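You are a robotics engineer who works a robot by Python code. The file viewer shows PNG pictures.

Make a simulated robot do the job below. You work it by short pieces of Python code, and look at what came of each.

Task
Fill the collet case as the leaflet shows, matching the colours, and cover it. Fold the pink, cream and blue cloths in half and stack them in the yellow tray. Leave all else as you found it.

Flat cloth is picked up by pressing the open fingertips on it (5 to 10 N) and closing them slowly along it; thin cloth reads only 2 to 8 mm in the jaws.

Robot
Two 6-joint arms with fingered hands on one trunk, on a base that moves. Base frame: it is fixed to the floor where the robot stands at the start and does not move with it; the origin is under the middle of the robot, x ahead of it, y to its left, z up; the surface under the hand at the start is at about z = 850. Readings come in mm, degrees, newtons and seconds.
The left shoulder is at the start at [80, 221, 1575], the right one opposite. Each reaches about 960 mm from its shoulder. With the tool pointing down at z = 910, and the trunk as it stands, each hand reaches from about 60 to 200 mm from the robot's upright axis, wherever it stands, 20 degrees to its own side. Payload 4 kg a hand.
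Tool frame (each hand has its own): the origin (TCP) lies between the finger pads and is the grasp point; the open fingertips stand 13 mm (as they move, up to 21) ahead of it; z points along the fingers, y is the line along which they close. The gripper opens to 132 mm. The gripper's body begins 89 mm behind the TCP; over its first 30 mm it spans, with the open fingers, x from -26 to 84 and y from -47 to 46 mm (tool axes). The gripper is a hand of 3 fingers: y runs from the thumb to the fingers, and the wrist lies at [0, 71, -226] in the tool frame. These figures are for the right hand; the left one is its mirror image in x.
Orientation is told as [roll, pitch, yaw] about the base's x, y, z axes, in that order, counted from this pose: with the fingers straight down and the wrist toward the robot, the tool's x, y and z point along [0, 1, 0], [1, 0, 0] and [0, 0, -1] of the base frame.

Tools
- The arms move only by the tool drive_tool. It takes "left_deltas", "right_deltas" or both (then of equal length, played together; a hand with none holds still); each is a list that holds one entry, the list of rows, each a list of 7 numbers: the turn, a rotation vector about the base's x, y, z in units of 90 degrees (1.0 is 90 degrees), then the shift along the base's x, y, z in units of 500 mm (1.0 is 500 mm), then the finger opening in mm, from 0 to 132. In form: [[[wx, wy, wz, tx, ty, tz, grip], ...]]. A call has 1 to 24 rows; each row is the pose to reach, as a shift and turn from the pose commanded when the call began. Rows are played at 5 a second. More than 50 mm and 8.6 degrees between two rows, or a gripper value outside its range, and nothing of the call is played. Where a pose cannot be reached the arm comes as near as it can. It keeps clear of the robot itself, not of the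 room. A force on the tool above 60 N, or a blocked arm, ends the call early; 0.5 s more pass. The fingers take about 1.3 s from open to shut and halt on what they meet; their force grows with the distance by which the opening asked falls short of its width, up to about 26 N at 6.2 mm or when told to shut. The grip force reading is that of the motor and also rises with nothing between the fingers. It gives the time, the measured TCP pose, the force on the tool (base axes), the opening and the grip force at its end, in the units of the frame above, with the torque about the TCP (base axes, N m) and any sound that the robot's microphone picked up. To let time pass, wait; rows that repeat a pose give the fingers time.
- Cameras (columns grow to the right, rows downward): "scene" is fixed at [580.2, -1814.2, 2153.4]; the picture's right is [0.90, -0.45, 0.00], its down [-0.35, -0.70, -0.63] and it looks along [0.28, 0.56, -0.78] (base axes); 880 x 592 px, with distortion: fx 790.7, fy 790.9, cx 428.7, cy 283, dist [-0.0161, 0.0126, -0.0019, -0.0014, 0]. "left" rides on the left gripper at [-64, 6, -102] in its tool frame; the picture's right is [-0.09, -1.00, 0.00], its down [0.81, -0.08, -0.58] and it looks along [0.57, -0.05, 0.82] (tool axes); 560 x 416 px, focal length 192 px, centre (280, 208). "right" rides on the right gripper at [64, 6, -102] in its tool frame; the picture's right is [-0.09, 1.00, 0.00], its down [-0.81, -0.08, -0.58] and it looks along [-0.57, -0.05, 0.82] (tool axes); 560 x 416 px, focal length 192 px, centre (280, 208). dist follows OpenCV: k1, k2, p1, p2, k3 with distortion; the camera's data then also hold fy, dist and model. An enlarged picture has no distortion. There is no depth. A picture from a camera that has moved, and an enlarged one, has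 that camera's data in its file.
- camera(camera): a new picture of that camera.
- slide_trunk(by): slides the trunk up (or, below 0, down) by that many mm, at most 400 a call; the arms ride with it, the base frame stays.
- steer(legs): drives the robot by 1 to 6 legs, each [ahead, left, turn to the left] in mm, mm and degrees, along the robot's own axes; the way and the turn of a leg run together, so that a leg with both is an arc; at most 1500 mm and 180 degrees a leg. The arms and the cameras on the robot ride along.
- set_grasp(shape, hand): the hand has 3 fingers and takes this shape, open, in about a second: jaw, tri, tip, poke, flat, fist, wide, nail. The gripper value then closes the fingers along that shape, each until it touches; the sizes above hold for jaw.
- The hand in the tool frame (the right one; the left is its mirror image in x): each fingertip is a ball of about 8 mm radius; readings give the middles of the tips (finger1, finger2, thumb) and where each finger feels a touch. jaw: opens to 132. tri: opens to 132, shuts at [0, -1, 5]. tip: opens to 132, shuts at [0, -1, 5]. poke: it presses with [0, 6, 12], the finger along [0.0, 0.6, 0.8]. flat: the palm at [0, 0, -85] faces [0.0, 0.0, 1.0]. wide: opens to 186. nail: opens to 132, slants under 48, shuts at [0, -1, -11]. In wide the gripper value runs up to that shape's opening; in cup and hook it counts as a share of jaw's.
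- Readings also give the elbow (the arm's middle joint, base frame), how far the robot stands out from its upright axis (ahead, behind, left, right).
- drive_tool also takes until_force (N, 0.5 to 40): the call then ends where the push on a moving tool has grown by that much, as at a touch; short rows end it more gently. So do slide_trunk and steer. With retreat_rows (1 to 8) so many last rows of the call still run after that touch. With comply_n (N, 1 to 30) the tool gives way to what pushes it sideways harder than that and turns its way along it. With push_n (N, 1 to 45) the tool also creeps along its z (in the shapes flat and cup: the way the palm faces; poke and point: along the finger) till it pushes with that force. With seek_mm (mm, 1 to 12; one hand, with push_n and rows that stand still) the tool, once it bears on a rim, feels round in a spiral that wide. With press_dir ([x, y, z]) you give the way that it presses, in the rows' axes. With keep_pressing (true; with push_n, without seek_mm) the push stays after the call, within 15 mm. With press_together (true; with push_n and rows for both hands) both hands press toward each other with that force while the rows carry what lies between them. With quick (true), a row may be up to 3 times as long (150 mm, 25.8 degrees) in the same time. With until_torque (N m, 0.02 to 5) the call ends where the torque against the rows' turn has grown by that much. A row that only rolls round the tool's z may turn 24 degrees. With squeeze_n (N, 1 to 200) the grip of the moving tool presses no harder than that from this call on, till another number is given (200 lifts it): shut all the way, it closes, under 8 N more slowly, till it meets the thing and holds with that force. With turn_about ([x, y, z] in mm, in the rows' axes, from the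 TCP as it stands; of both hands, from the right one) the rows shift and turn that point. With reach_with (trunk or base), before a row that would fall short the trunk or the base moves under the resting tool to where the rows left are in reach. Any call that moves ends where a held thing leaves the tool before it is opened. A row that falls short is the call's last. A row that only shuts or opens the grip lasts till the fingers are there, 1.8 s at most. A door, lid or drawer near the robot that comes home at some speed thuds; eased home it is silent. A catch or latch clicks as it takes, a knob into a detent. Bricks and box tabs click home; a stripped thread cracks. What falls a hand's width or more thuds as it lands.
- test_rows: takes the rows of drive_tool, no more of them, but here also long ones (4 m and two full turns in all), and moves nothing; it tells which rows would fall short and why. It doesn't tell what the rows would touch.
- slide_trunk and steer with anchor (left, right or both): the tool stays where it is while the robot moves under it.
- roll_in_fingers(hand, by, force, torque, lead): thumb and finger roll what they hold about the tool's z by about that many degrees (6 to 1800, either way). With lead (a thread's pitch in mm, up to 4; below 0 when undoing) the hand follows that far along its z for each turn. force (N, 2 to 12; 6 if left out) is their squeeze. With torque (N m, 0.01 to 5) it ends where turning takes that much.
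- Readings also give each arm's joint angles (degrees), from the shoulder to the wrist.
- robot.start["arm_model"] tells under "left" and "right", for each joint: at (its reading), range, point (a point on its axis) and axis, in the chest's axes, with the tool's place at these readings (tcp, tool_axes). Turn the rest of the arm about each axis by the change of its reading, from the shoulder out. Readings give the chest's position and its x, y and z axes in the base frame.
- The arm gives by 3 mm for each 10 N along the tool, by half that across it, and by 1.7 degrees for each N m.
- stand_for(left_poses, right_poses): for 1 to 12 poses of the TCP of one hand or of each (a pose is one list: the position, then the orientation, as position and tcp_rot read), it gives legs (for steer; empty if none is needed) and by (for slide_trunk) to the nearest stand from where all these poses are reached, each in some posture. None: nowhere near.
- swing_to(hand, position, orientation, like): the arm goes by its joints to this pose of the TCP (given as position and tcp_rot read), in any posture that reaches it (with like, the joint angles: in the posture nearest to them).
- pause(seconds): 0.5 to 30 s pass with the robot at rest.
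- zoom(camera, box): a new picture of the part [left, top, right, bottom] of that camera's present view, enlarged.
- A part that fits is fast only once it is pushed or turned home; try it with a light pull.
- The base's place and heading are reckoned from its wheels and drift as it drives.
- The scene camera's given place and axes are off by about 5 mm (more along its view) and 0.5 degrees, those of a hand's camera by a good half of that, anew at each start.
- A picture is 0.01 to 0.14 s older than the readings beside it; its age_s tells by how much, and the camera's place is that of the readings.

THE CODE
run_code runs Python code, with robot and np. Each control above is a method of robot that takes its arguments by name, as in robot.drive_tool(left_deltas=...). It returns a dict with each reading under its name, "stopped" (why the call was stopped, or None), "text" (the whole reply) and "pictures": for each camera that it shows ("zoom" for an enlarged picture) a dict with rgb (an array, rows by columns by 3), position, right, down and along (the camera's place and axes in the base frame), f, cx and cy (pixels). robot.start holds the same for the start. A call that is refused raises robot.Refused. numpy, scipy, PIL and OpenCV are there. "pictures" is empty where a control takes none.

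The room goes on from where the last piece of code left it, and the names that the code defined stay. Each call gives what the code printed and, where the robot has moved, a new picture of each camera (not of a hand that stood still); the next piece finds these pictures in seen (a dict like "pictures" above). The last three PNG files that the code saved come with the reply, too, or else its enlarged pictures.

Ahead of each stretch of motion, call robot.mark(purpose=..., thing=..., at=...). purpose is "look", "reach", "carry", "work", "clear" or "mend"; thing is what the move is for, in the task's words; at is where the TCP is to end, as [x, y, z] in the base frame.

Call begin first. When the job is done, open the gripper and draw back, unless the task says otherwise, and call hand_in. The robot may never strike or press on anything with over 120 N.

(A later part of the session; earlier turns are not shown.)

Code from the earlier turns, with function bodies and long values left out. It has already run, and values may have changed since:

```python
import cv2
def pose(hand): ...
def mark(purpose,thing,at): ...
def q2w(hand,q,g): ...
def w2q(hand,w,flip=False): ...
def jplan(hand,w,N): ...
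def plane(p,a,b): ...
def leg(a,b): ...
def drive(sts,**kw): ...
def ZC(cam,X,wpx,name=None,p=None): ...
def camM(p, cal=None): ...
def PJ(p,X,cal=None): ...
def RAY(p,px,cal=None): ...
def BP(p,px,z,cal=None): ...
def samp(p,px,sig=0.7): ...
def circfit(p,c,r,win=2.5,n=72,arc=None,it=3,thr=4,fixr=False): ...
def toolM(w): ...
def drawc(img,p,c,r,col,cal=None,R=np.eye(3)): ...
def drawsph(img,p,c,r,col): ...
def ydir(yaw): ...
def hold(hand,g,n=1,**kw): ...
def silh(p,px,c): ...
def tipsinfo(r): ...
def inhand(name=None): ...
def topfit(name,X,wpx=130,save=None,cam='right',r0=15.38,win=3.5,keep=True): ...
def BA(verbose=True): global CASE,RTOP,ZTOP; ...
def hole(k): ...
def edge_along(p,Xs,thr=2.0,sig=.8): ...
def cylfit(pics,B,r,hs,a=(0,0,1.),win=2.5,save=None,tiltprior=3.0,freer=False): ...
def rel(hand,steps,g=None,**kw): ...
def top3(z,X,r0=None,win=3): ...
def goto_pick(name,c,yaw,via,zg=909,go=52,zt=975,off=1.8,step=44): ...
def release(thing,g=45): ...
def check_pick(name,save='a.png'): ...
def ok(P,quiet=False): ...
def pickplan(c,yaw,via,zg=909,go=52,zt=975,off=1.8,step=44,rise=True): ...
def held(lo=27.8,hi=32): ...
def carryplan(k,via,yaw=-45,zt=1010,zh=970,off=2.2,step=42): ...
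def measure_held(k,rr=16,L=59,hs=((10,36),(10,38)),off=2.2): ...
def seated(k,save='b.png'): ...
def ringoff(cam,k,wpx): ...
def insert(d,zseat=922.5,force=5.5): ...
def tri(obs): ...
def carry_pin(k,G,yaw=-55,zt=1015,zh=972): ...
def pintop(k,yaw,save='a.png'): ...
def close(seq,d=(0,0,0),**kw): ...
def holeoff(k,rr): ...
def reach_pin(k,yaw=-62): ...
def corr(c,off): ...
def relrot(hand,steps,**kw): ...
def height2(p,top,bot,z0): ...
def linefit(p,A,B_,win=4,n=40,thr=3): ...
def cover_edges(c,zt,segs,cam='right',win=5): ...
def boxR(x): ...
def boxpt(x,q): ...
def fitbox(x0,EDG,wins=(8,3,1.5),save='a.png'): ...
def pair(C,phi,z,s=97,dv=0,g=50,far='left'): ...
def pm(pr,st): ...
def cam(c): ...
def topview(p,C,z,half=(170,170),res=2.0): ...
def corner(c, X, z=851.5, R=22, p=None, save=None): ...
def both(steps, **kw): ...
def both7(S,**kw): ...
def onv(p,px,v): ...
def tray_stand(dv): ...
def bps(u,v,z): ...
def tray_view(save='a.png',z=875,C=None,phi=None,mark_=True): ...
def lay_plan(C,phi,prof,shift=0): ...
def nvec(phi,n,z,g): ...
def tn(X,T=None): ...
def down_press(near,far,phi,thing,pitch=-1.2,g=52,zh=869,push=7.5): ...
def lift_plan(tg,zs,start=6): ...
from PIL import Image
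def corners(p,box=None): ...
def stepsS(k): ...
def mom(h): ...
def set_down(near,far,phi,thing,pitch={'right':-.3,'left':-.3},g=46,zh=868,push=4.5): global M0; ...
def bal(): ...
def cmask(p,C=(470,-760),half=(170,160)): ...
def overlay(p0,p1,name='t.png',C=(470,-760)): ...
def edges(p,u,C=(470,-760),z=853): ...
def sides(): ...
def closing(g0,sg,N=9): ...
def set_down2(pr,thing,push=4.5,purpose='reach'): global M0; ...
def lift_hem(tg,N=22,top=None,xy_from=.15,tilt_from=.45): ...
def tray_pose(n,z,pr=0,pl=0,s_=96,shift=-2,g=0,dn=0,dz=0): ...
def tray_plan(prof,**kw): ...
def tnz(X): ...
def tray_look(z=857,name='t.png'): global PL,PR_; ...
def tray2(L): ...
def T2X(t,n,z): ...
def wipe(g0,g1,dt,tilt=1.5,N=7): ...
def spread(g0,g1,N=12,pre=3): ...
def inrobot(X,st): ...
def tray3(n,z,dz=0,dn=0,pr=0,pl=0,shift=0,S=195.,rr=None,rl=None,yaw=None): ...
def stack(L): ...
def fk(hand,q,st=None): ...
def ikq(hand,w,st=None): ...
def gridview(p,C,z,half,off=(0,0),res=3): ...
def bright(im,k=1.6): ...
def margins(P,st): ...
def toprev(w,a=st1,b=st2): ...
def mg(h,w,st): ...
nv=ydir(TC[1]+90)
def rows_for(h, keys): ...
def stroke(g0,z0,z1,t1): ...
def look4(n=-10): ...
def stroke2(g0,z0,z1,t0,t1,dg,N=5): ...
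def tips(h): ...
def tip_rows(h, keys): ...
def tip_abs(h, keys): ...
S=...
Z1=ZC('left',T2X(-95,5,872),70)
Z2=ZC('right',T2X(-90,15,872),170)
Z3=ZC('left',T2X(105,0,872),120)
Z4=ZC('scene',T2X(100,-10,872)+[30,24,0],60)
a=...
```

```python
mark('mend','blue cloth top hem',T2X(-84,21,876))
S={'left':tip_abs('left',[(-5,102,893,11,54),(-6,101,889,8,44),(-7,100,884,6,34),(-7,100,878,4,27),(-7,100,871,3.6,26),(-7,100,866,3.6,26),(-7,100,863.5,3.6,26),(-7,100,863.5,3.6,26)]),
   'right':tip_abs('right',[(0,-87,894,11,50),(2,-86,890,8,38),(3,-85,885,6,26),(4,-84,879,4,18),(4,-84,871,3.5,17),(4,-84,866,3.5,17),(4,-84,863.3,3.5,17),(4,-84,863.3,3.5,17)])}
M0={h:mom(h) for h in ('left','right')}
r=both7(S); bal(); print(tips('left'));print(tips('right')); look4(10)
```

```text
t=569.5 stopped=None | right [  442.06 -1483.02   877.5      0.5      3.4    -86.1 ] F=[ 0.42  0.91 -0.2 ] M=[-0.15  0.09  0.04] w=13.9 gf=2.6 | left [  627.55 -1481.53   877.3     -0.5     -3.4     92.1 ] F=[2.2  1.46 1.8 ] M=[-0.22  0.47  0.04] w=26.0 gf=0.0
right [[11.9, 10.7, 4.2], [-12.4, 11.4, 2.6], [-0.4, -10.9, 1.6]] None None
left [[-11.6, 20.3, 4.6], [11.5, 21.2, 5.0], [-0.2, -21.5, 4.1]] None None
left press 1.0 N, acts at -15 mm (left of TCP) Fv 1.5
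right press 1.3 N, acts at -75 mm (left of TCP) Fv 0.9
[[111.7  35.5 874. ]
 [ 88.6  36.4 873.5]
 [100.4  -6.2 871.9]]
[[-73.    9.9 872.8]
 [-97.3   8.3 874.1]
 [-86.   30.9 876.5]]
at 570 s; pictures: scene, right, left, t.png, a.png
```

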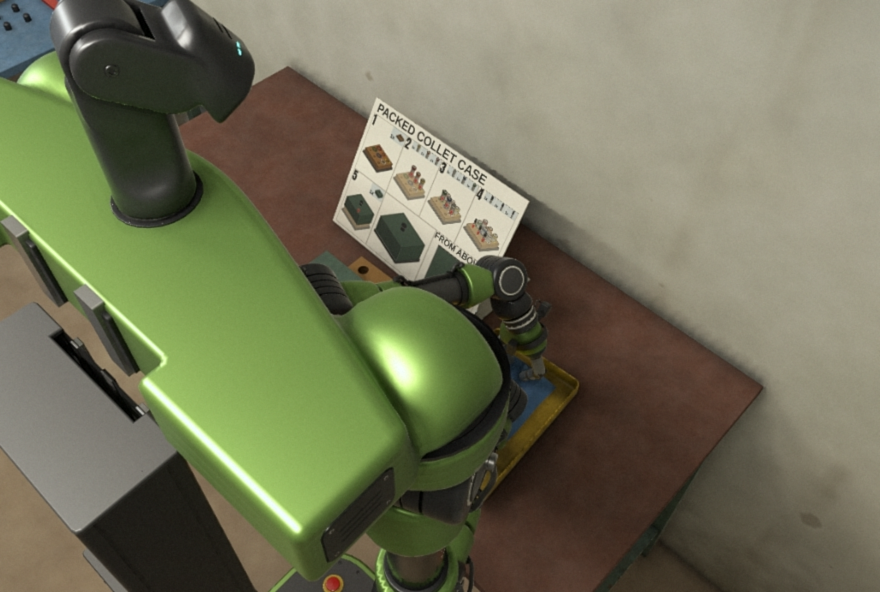

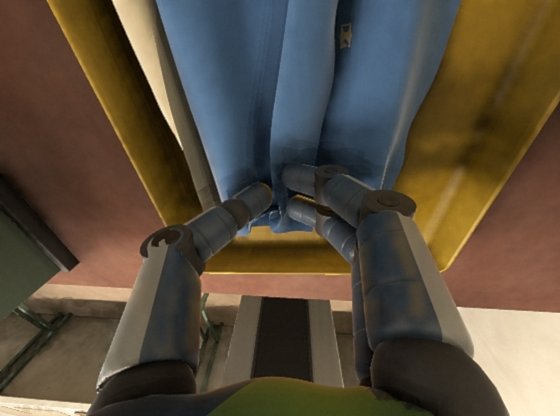

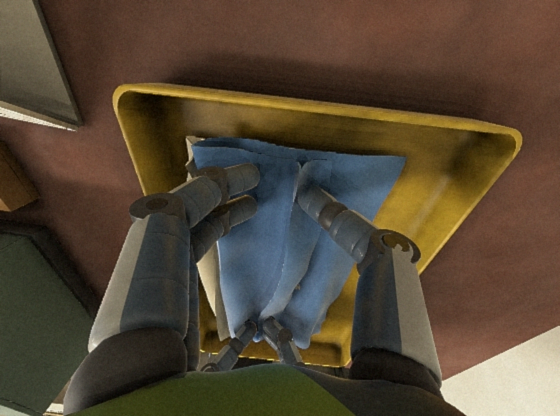

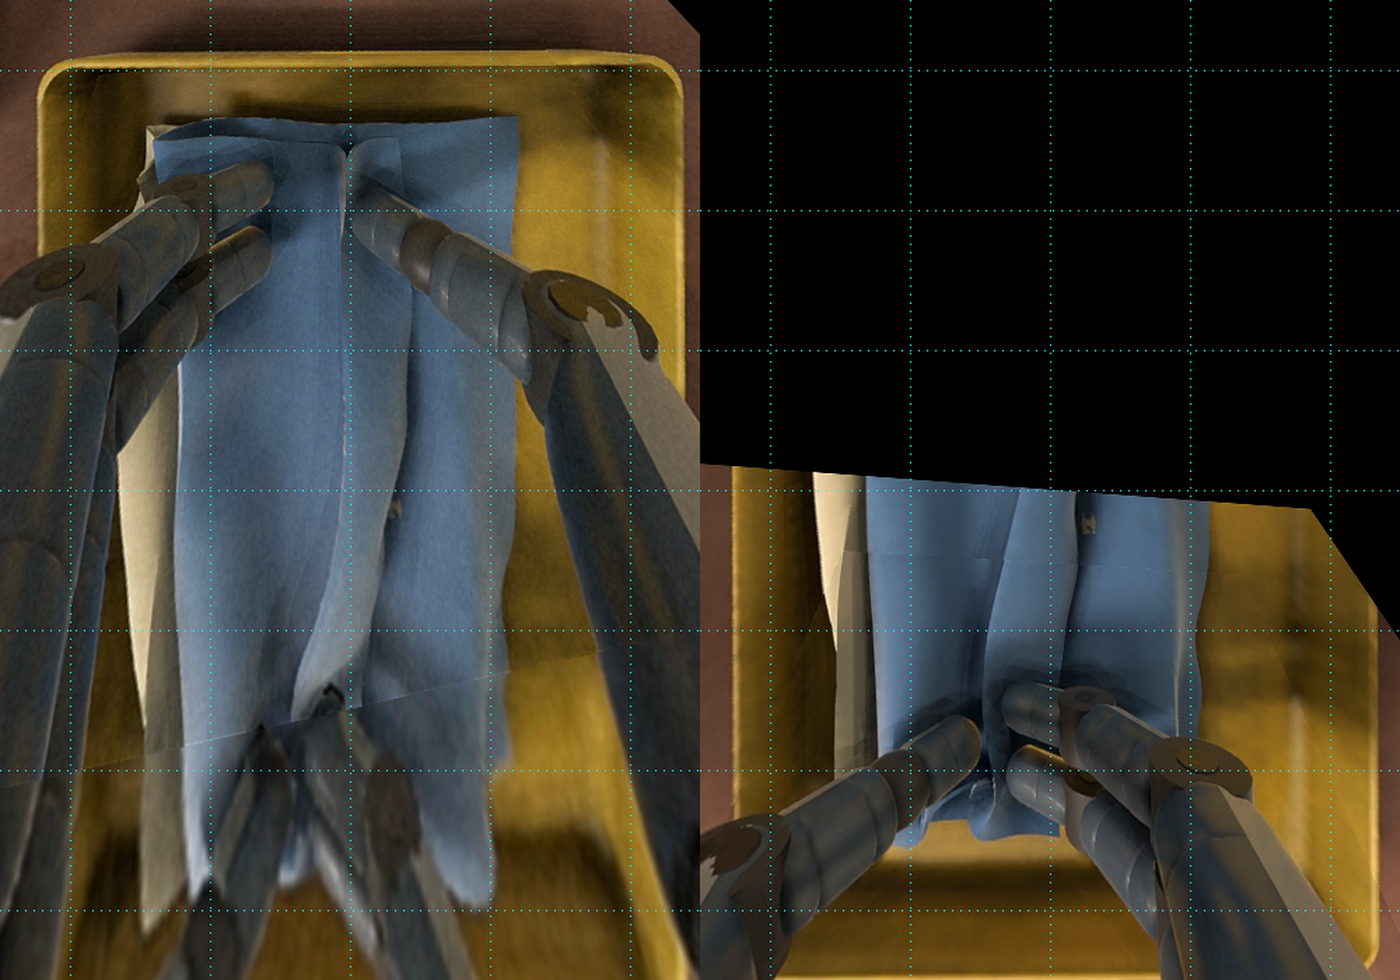

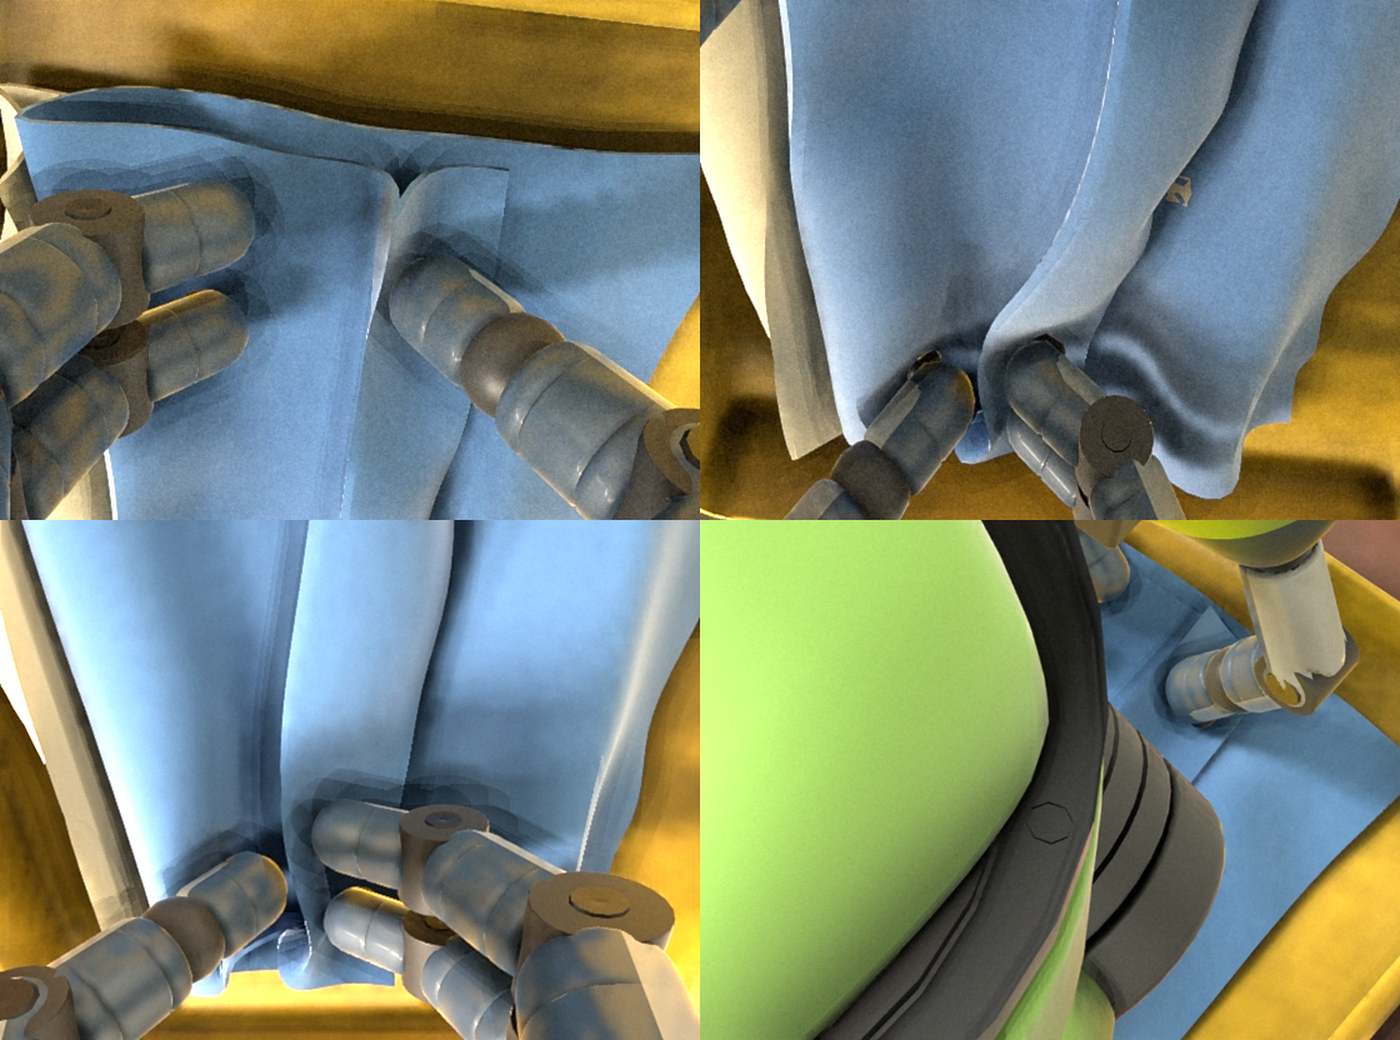

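```python
SL=tip_abs('left',[(-6.2,100.4,863.6,3.4,22),(-6.2,100.4,863.4,3.4,17.5),(-6.2,100.4,863.2,3.2,13),(-6.2,100.4,863,3,8.5),(-6.2,100.4,862.8,2.5,4),(-6.2,100.4,862.6,2,0),(-6.2,100.4,862.6,2,0),(-6.2,100.4,862.6,2,0)])
SR=[(0,0,-1,-1.5,0,0,13),(0,0,-2,-2.5,0,0,9),(0,0,-2.5,-3,0,0,4)]+[(0,0,-2.5,-3,0,0,0)]*5
r=both7({'left':SL,'right':SR},squeeze_n=14); bal(); print(tips('left'));print(tips('right')); look4(10)
```

```text
t=571.5 stopped=None | right [  441.81 -1483.14   875.1      0.3      0.4    -86.1 ] F=[0.26 0.44 0.  ] M=[-0.08  0.01  0.03] w=6.4 gf=13.9 | left [  628.52 -1495.61   876.6     -0.4     -1.9     92.1 ] F=[2.2  1.78 5.4 ] M=[-0.22  0.51  0.03] w=8.4 gf=14.1
right [[11.6, 6.7, 3.6], [-11.8, 7.5, 2.7], [0.1, -6.2, 0.7]] None [0.14, 0.63, 0.04]
left [[-12.3, 8.0, 3.9], [11.8, 6.9, 3.4], [-0.1, -4.7, -0.7]] None [1.31, 2.45, 5.64]
left press 4.6 N, acts at -2 mm (left of TCP) Fv 1.8
right press 1.5 N, acts at -21 mm (left of TCP) Fv 0.4
[[112.9   9.  873.1]
 [ 88.8   7.9 873.3]
 [100.7  -3.8 877.1]]
[[-73.7  13.6 871.5]
 [-97.1  12.  872.3]
 [-85.7  26.1 874.4]]
at 572 s; pictures: scene, right, left, t.png, a.png
```

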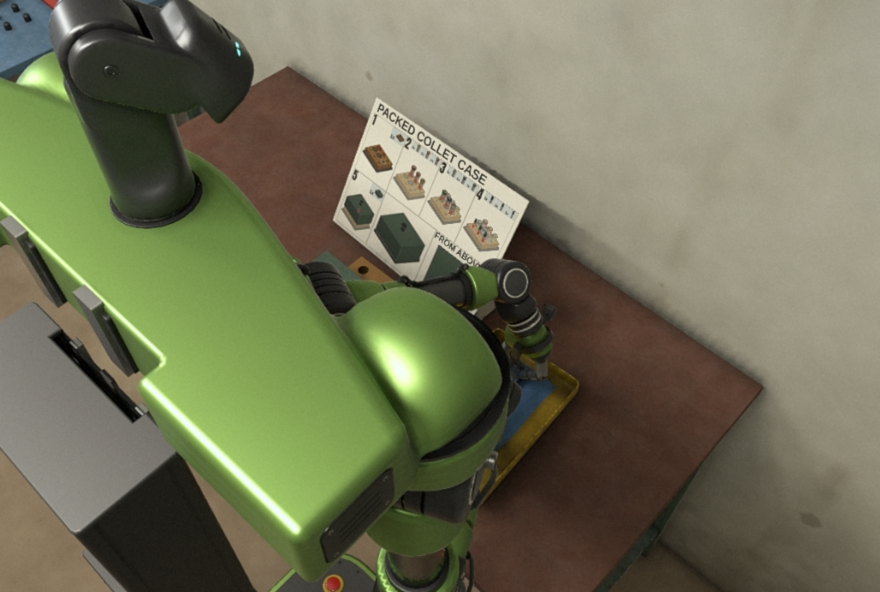

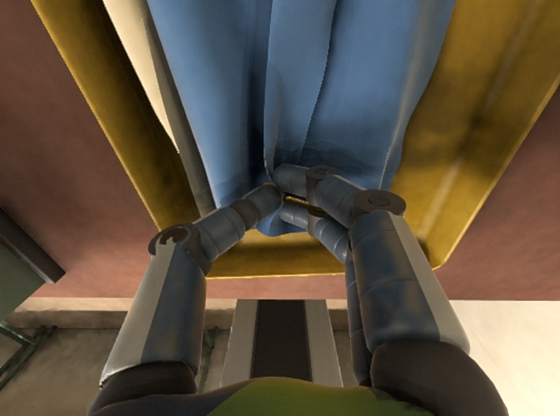

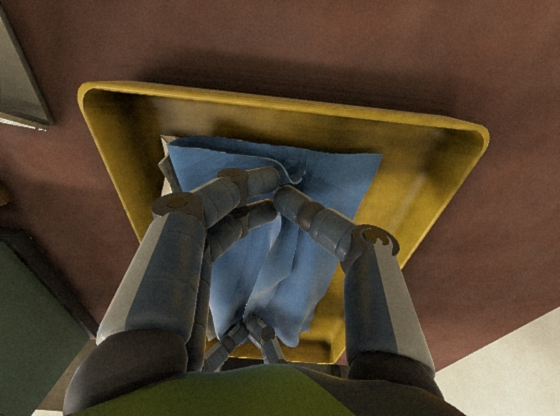

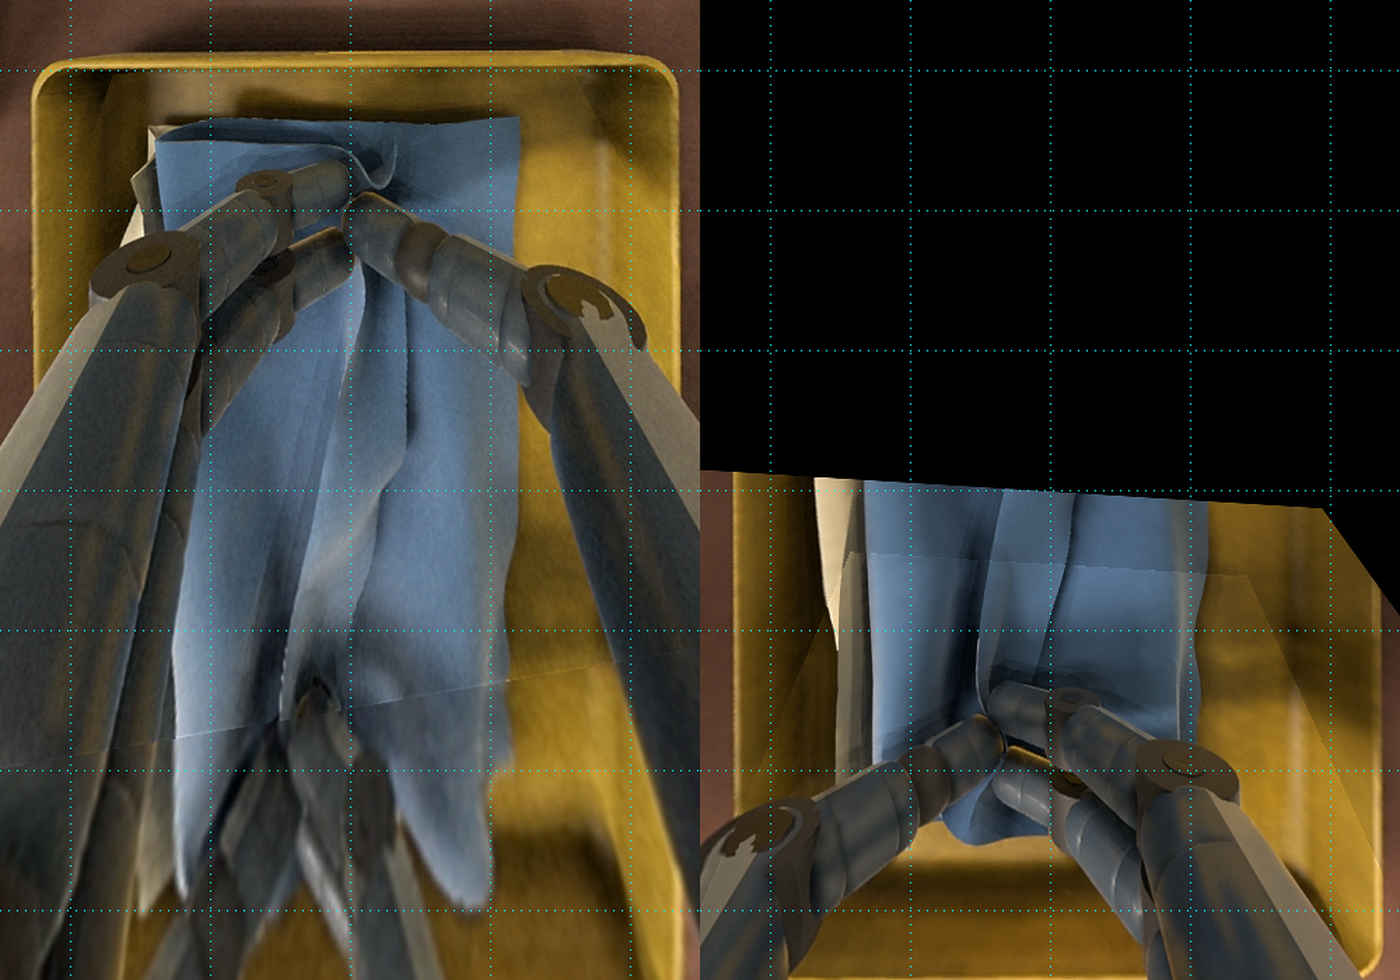

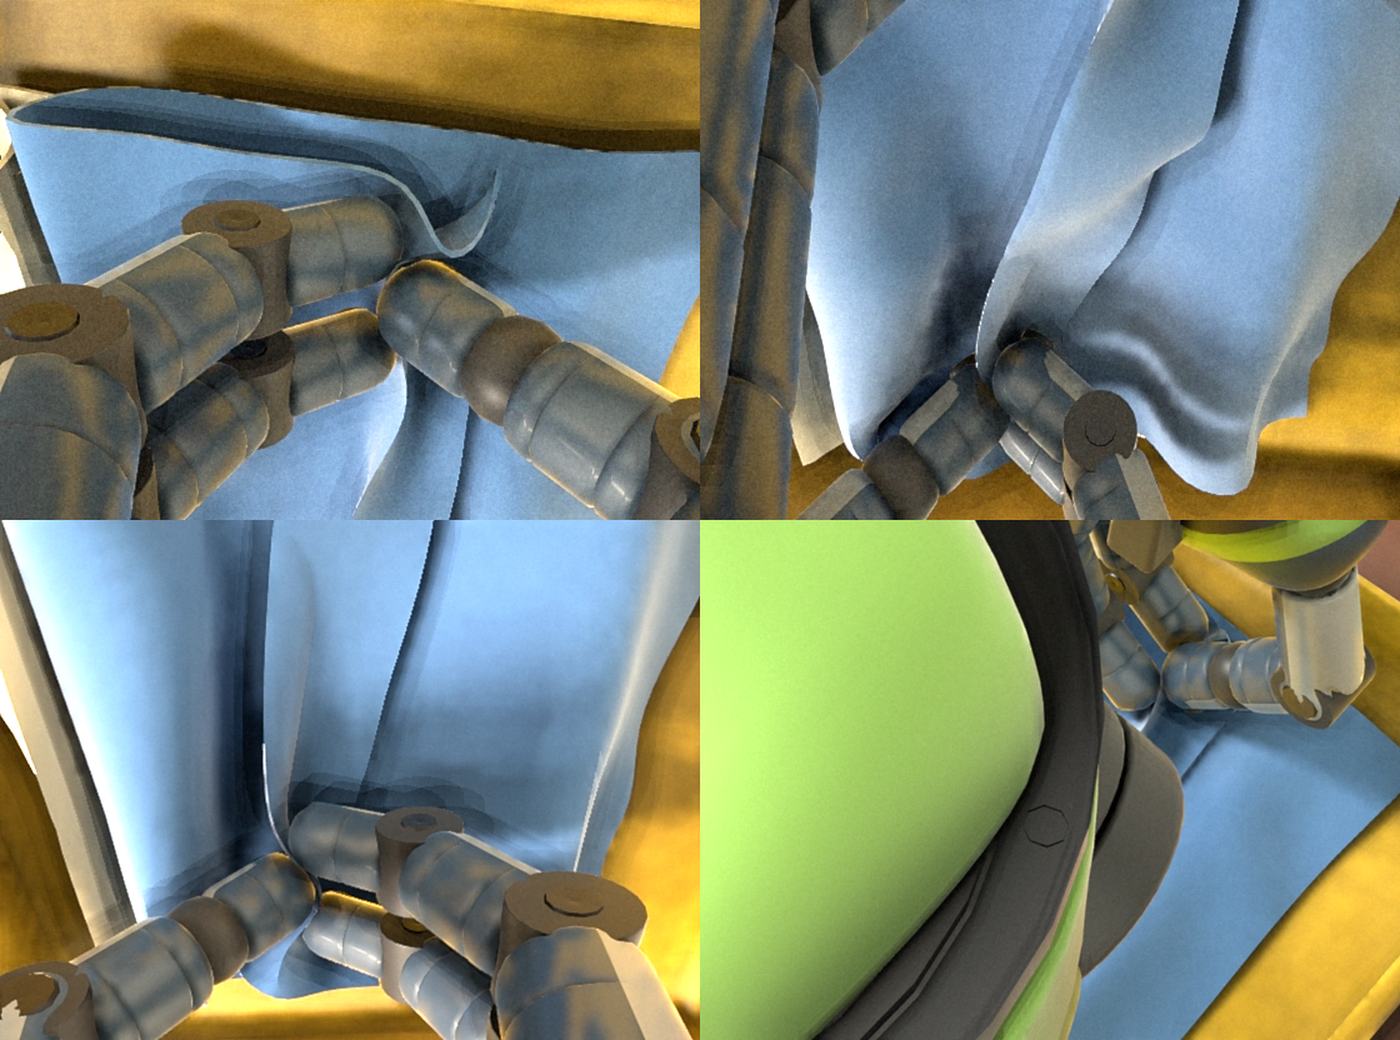

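```python
mark('mend','blue cloth far corner',T2X(100,-3,893))
d=nv*-4
r=both7({'left':[(0,0,4,0,0,0,0),(d[0]*.3,d[1]*.3,10,-.5,0,0,8),(d[0]*.7,d[1]*.7,15,-1.2,0,0,20),(d[0],d[1],17,-1.9,0,0,28)]}); print(tips('left'))
Z3=ZC('left',T2X(100,0,872),150); Z4=ZC('scene',T2X(100,-5,872)+[30,24,0],60); PL=cam('left')
a=cv2.resize(bright(Z4['rgb'],1.6),(620,416))
Image.fromarray(np.hstack([bright(Z3['rgb'],1.6),a])).save('a.png'); tray_look(872,'t.png')
```

```text
t=573.3 stopped=None | right [  442.03 -1483.11   875.1      0.3      0.4    -86.1 ] F=[ 0.1  0.6 -0.1] M=[-0.12  0.02  0.02] w=6.4 gf=14.3 | left [  628.14 -1498.55   891.7     -0.2     -0.1     92.1 ] F=[2.22 0.93 0.8 ] M=[-0.13  0.44  0.01] w=26.7 gf=0.1
right [[11.6, 6.7, 3.6], [-11.8, 7.5, 2.7], [0.1, -6.2, 0.7]] None None
left [[-11.9, 22.6, 6.4], [12.1, 22.2, 5.1], [0.7, -22.9, 4.3]] None None
[[112.   20.6 885.4]
 [ 88.   20.1 886.6]
 [ 99.5 -24.9 887.4]]
at 573 s; pictures: scene, left, a.png, t.png
```

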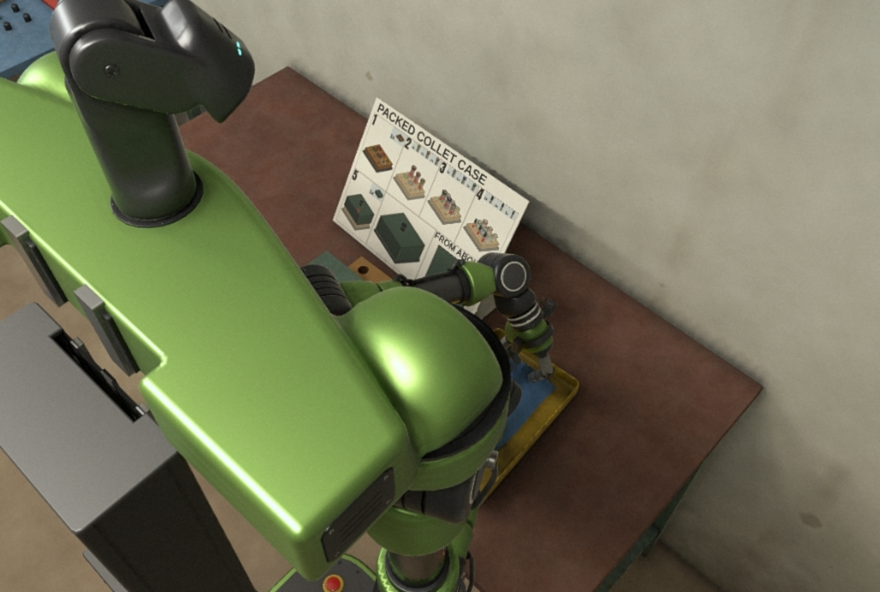

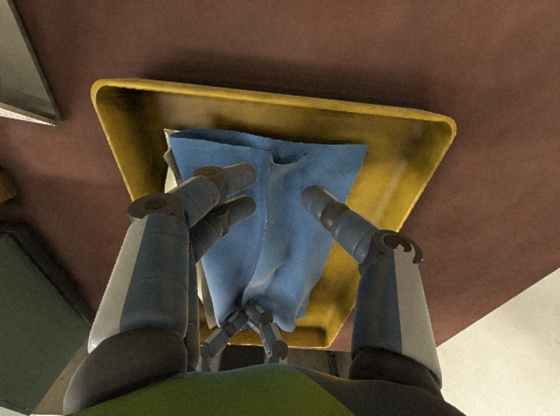

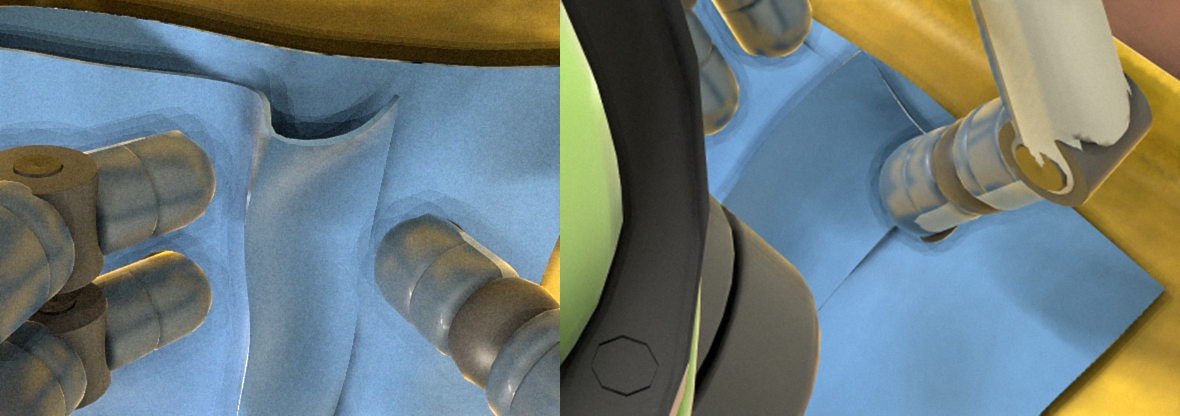

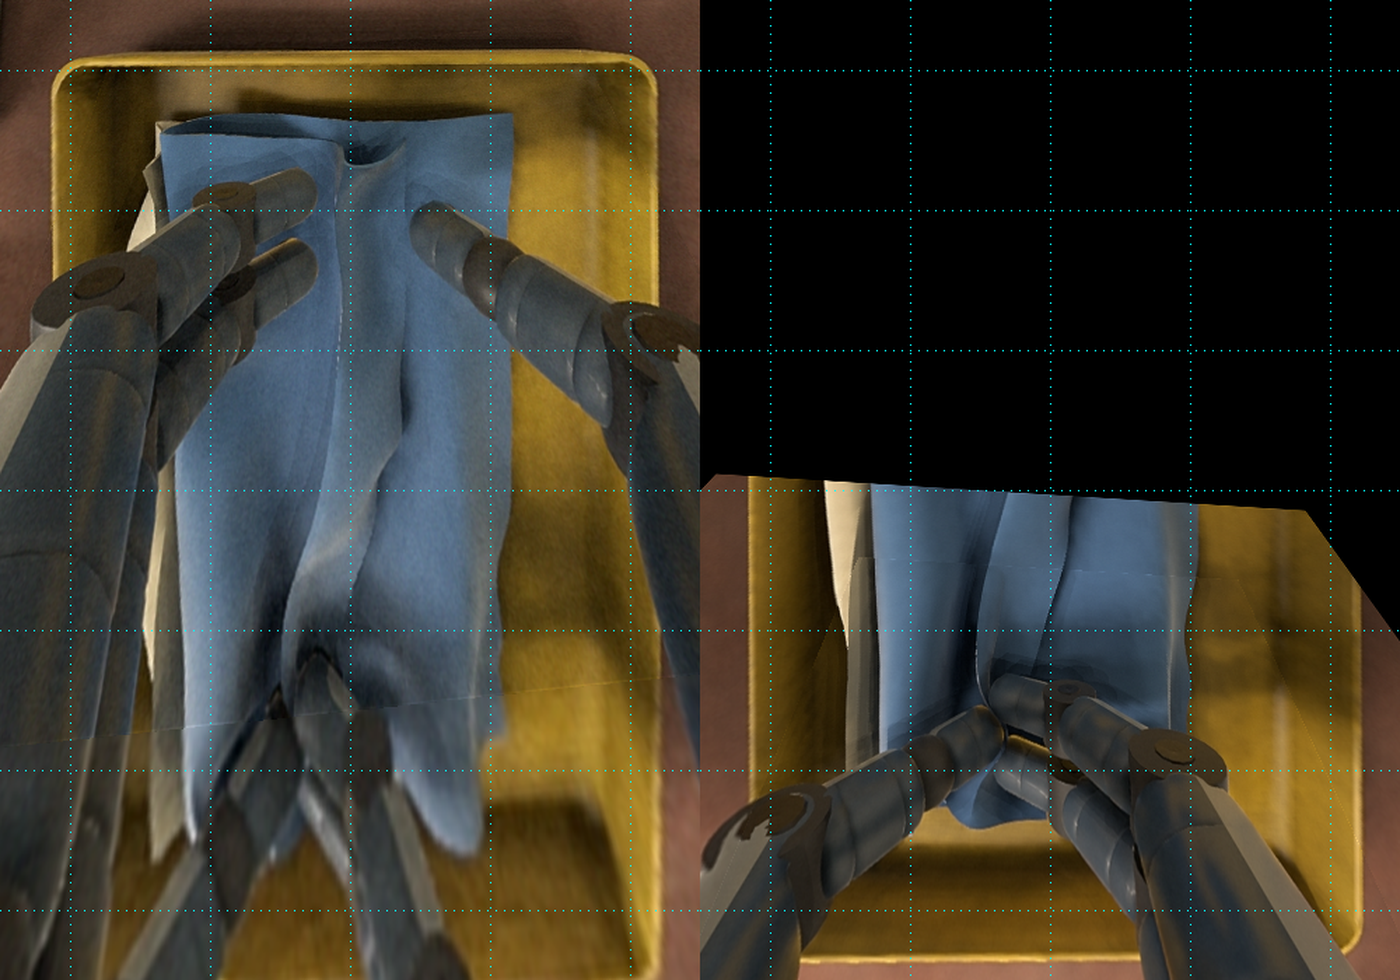

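```python
mark('mend','blue cloth far corner',T2X(99,5,876))
K=[(-25,99,875,0,25),(-26,99,869,-.5,23),(-26,99,865,-1,23),(-26,99,864,-1,23)]
for g in (19.5,16,12.5,9,5.5,2):
    K.append((14-(g+17),99,864,-1,g))
K+=[(-3,99,863.6,0,0),(-3,99,863.3,0,0)]
M0={h:mom(h) for h in ('left','right')}
r=both7({'left':tip_abs('left',K)},squeeze_n=8); bal(); print(tips('left'))
Z3=ZC('left',T2X(100,5,875),120); Z4=ZC('scene',T2X(100,0,875)+[30,24,0],60); PL=cam('left')
a=cv2.resize(bright(Z4['rgb'],1.6),(620,416))
Image.fromarray(np.hstack([bright(Z3['rgb'],1.6),a])).save('a.png'); tray_look(872,'t.png')
```

```text
t=576.0 stopped=None | right [  442.   -1483.21   875.1      0.3      0.4    -86.1 ] F=[-0.06  0.44 -0.2 ] M=[-0.08 -0.01  0.01] w=6.4 gf=14.1 | left [  627.31 -1489.9    876.2      0.       0.1     92.1 ] F=[2.63 0.26 1.6 ] M=[-0.04  0.47  0.  ] w=9.8 gf=7.7
right [[11.6, 6.7, 3.6], [-11.8, 7.5, 2.7], [0.1, -6.2, 0.7]] None None
left [[-12.6, 7.9, 3.5], [11.8, 8.6, 3.4], [-0.2, -8.0, 1.1]] None None
left press 0.8 N, acts at +119 mm (left of TCP) Fv 0.3
right press -0.1 N, acts at +440 mm (left of TCP) Fv 0.4
[[112.2  14.5 872.7]
 [ 87.8  15.2 872.8]
 [ 99.8  -1.4 875.1]]
at 576 s; pictures: scene, left, a.png, t.png
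```

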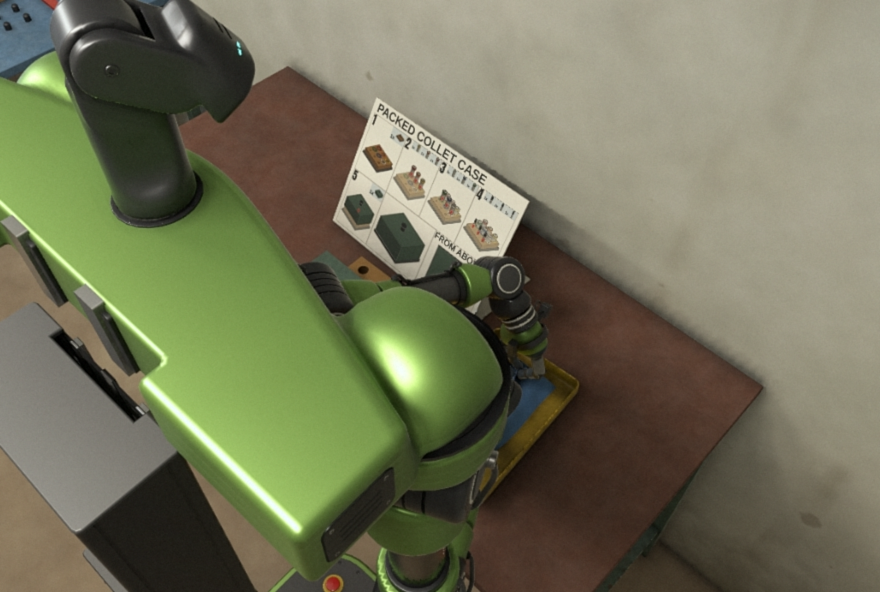

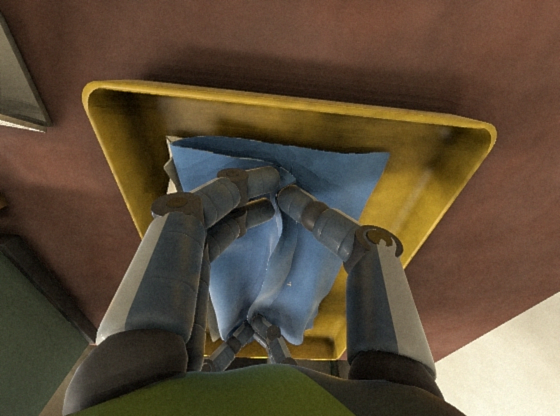

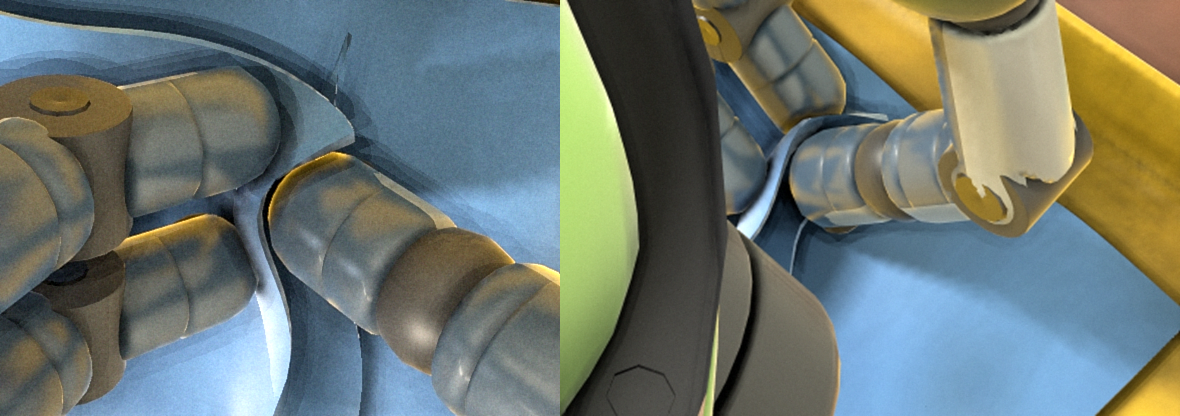

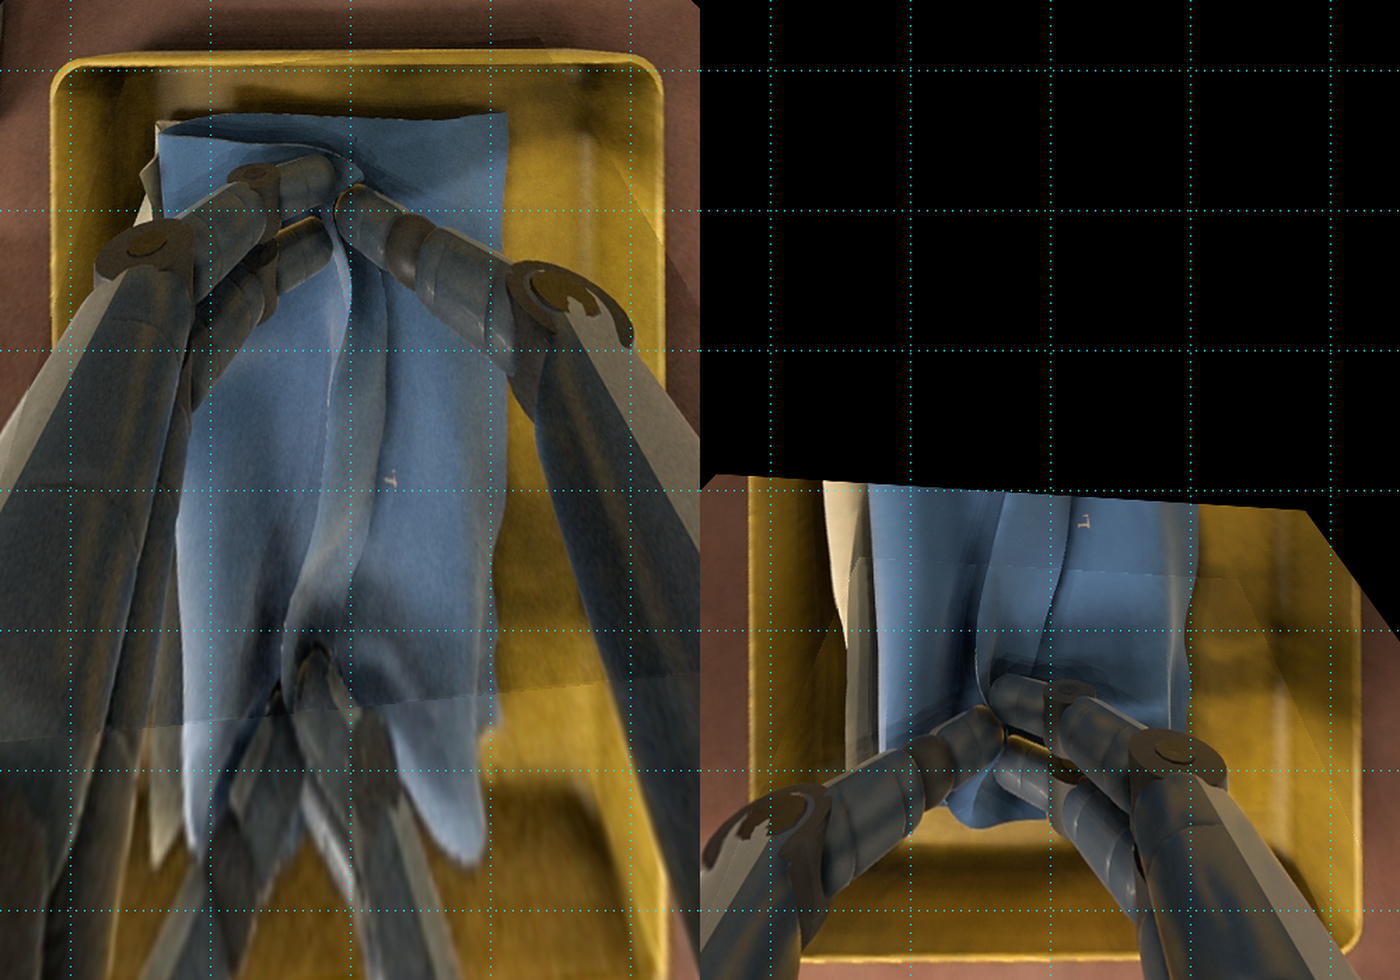

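```python
mark('mend','blue cloth',T2X(-85,22,922))
def both_abs(K):
    # K rows: (near t,n,z, far t,n,z)
    S={'left':[],'right':[]}
    for a in K:
        for h,X in (('right',T2X(*a[:3])),('left',T2X(*a[3:6]))):
            d=X-pose(h)[:3]; S[h].append((*d,0,0,0,0))
    return S
print(tnz(pose('right')[:3]),tnz(pose('left')[:3]))
r=both7(both_abs([(-85.3,20,877,99.7,6.7,878),(-85.3,20,882,99.7,8,883),(-85.3,20,890,99.7,10,891),(-85.3,20,900,99.7,13,901),(-85.3,20,910,99.7,16,911),(-85.3,20,917,99.7,18,918),(-85.3,20,920,99.7,19,921)]),squeeze_n=10.5)
look4(10)
```

```text
[[-85.4  19.8 875.1]] [[ 99.6   6.6 876.2]]
t=578.0 stopped=None | right [  442.76 -1482.52   920.2      0.3      0.4    -86.1 ] F=[-0.38  0.13 -1.  ] M=[-0.01 -0.04 -0.02] w=4.3 gf=10.3 | left [  627.65 -1477.86   921.2      0.       0.1     92.1 ] F=[2.13 0.64 0.3 ] M=[-0.12  0.43  0.01] w=5.2 gf=10.4
right [[12.8, 6.7, 3.9], [-11.3, 7.1, 3.7], [0.1, -6.2, 0.7]] None None
left [[-12.3, 7.6, 4.9], [11.9, 7.9, 4.2], [0.1, -7.0, 2.5]] None None
at 578 s; pictures: scene, right, left, t.png, a.png
```

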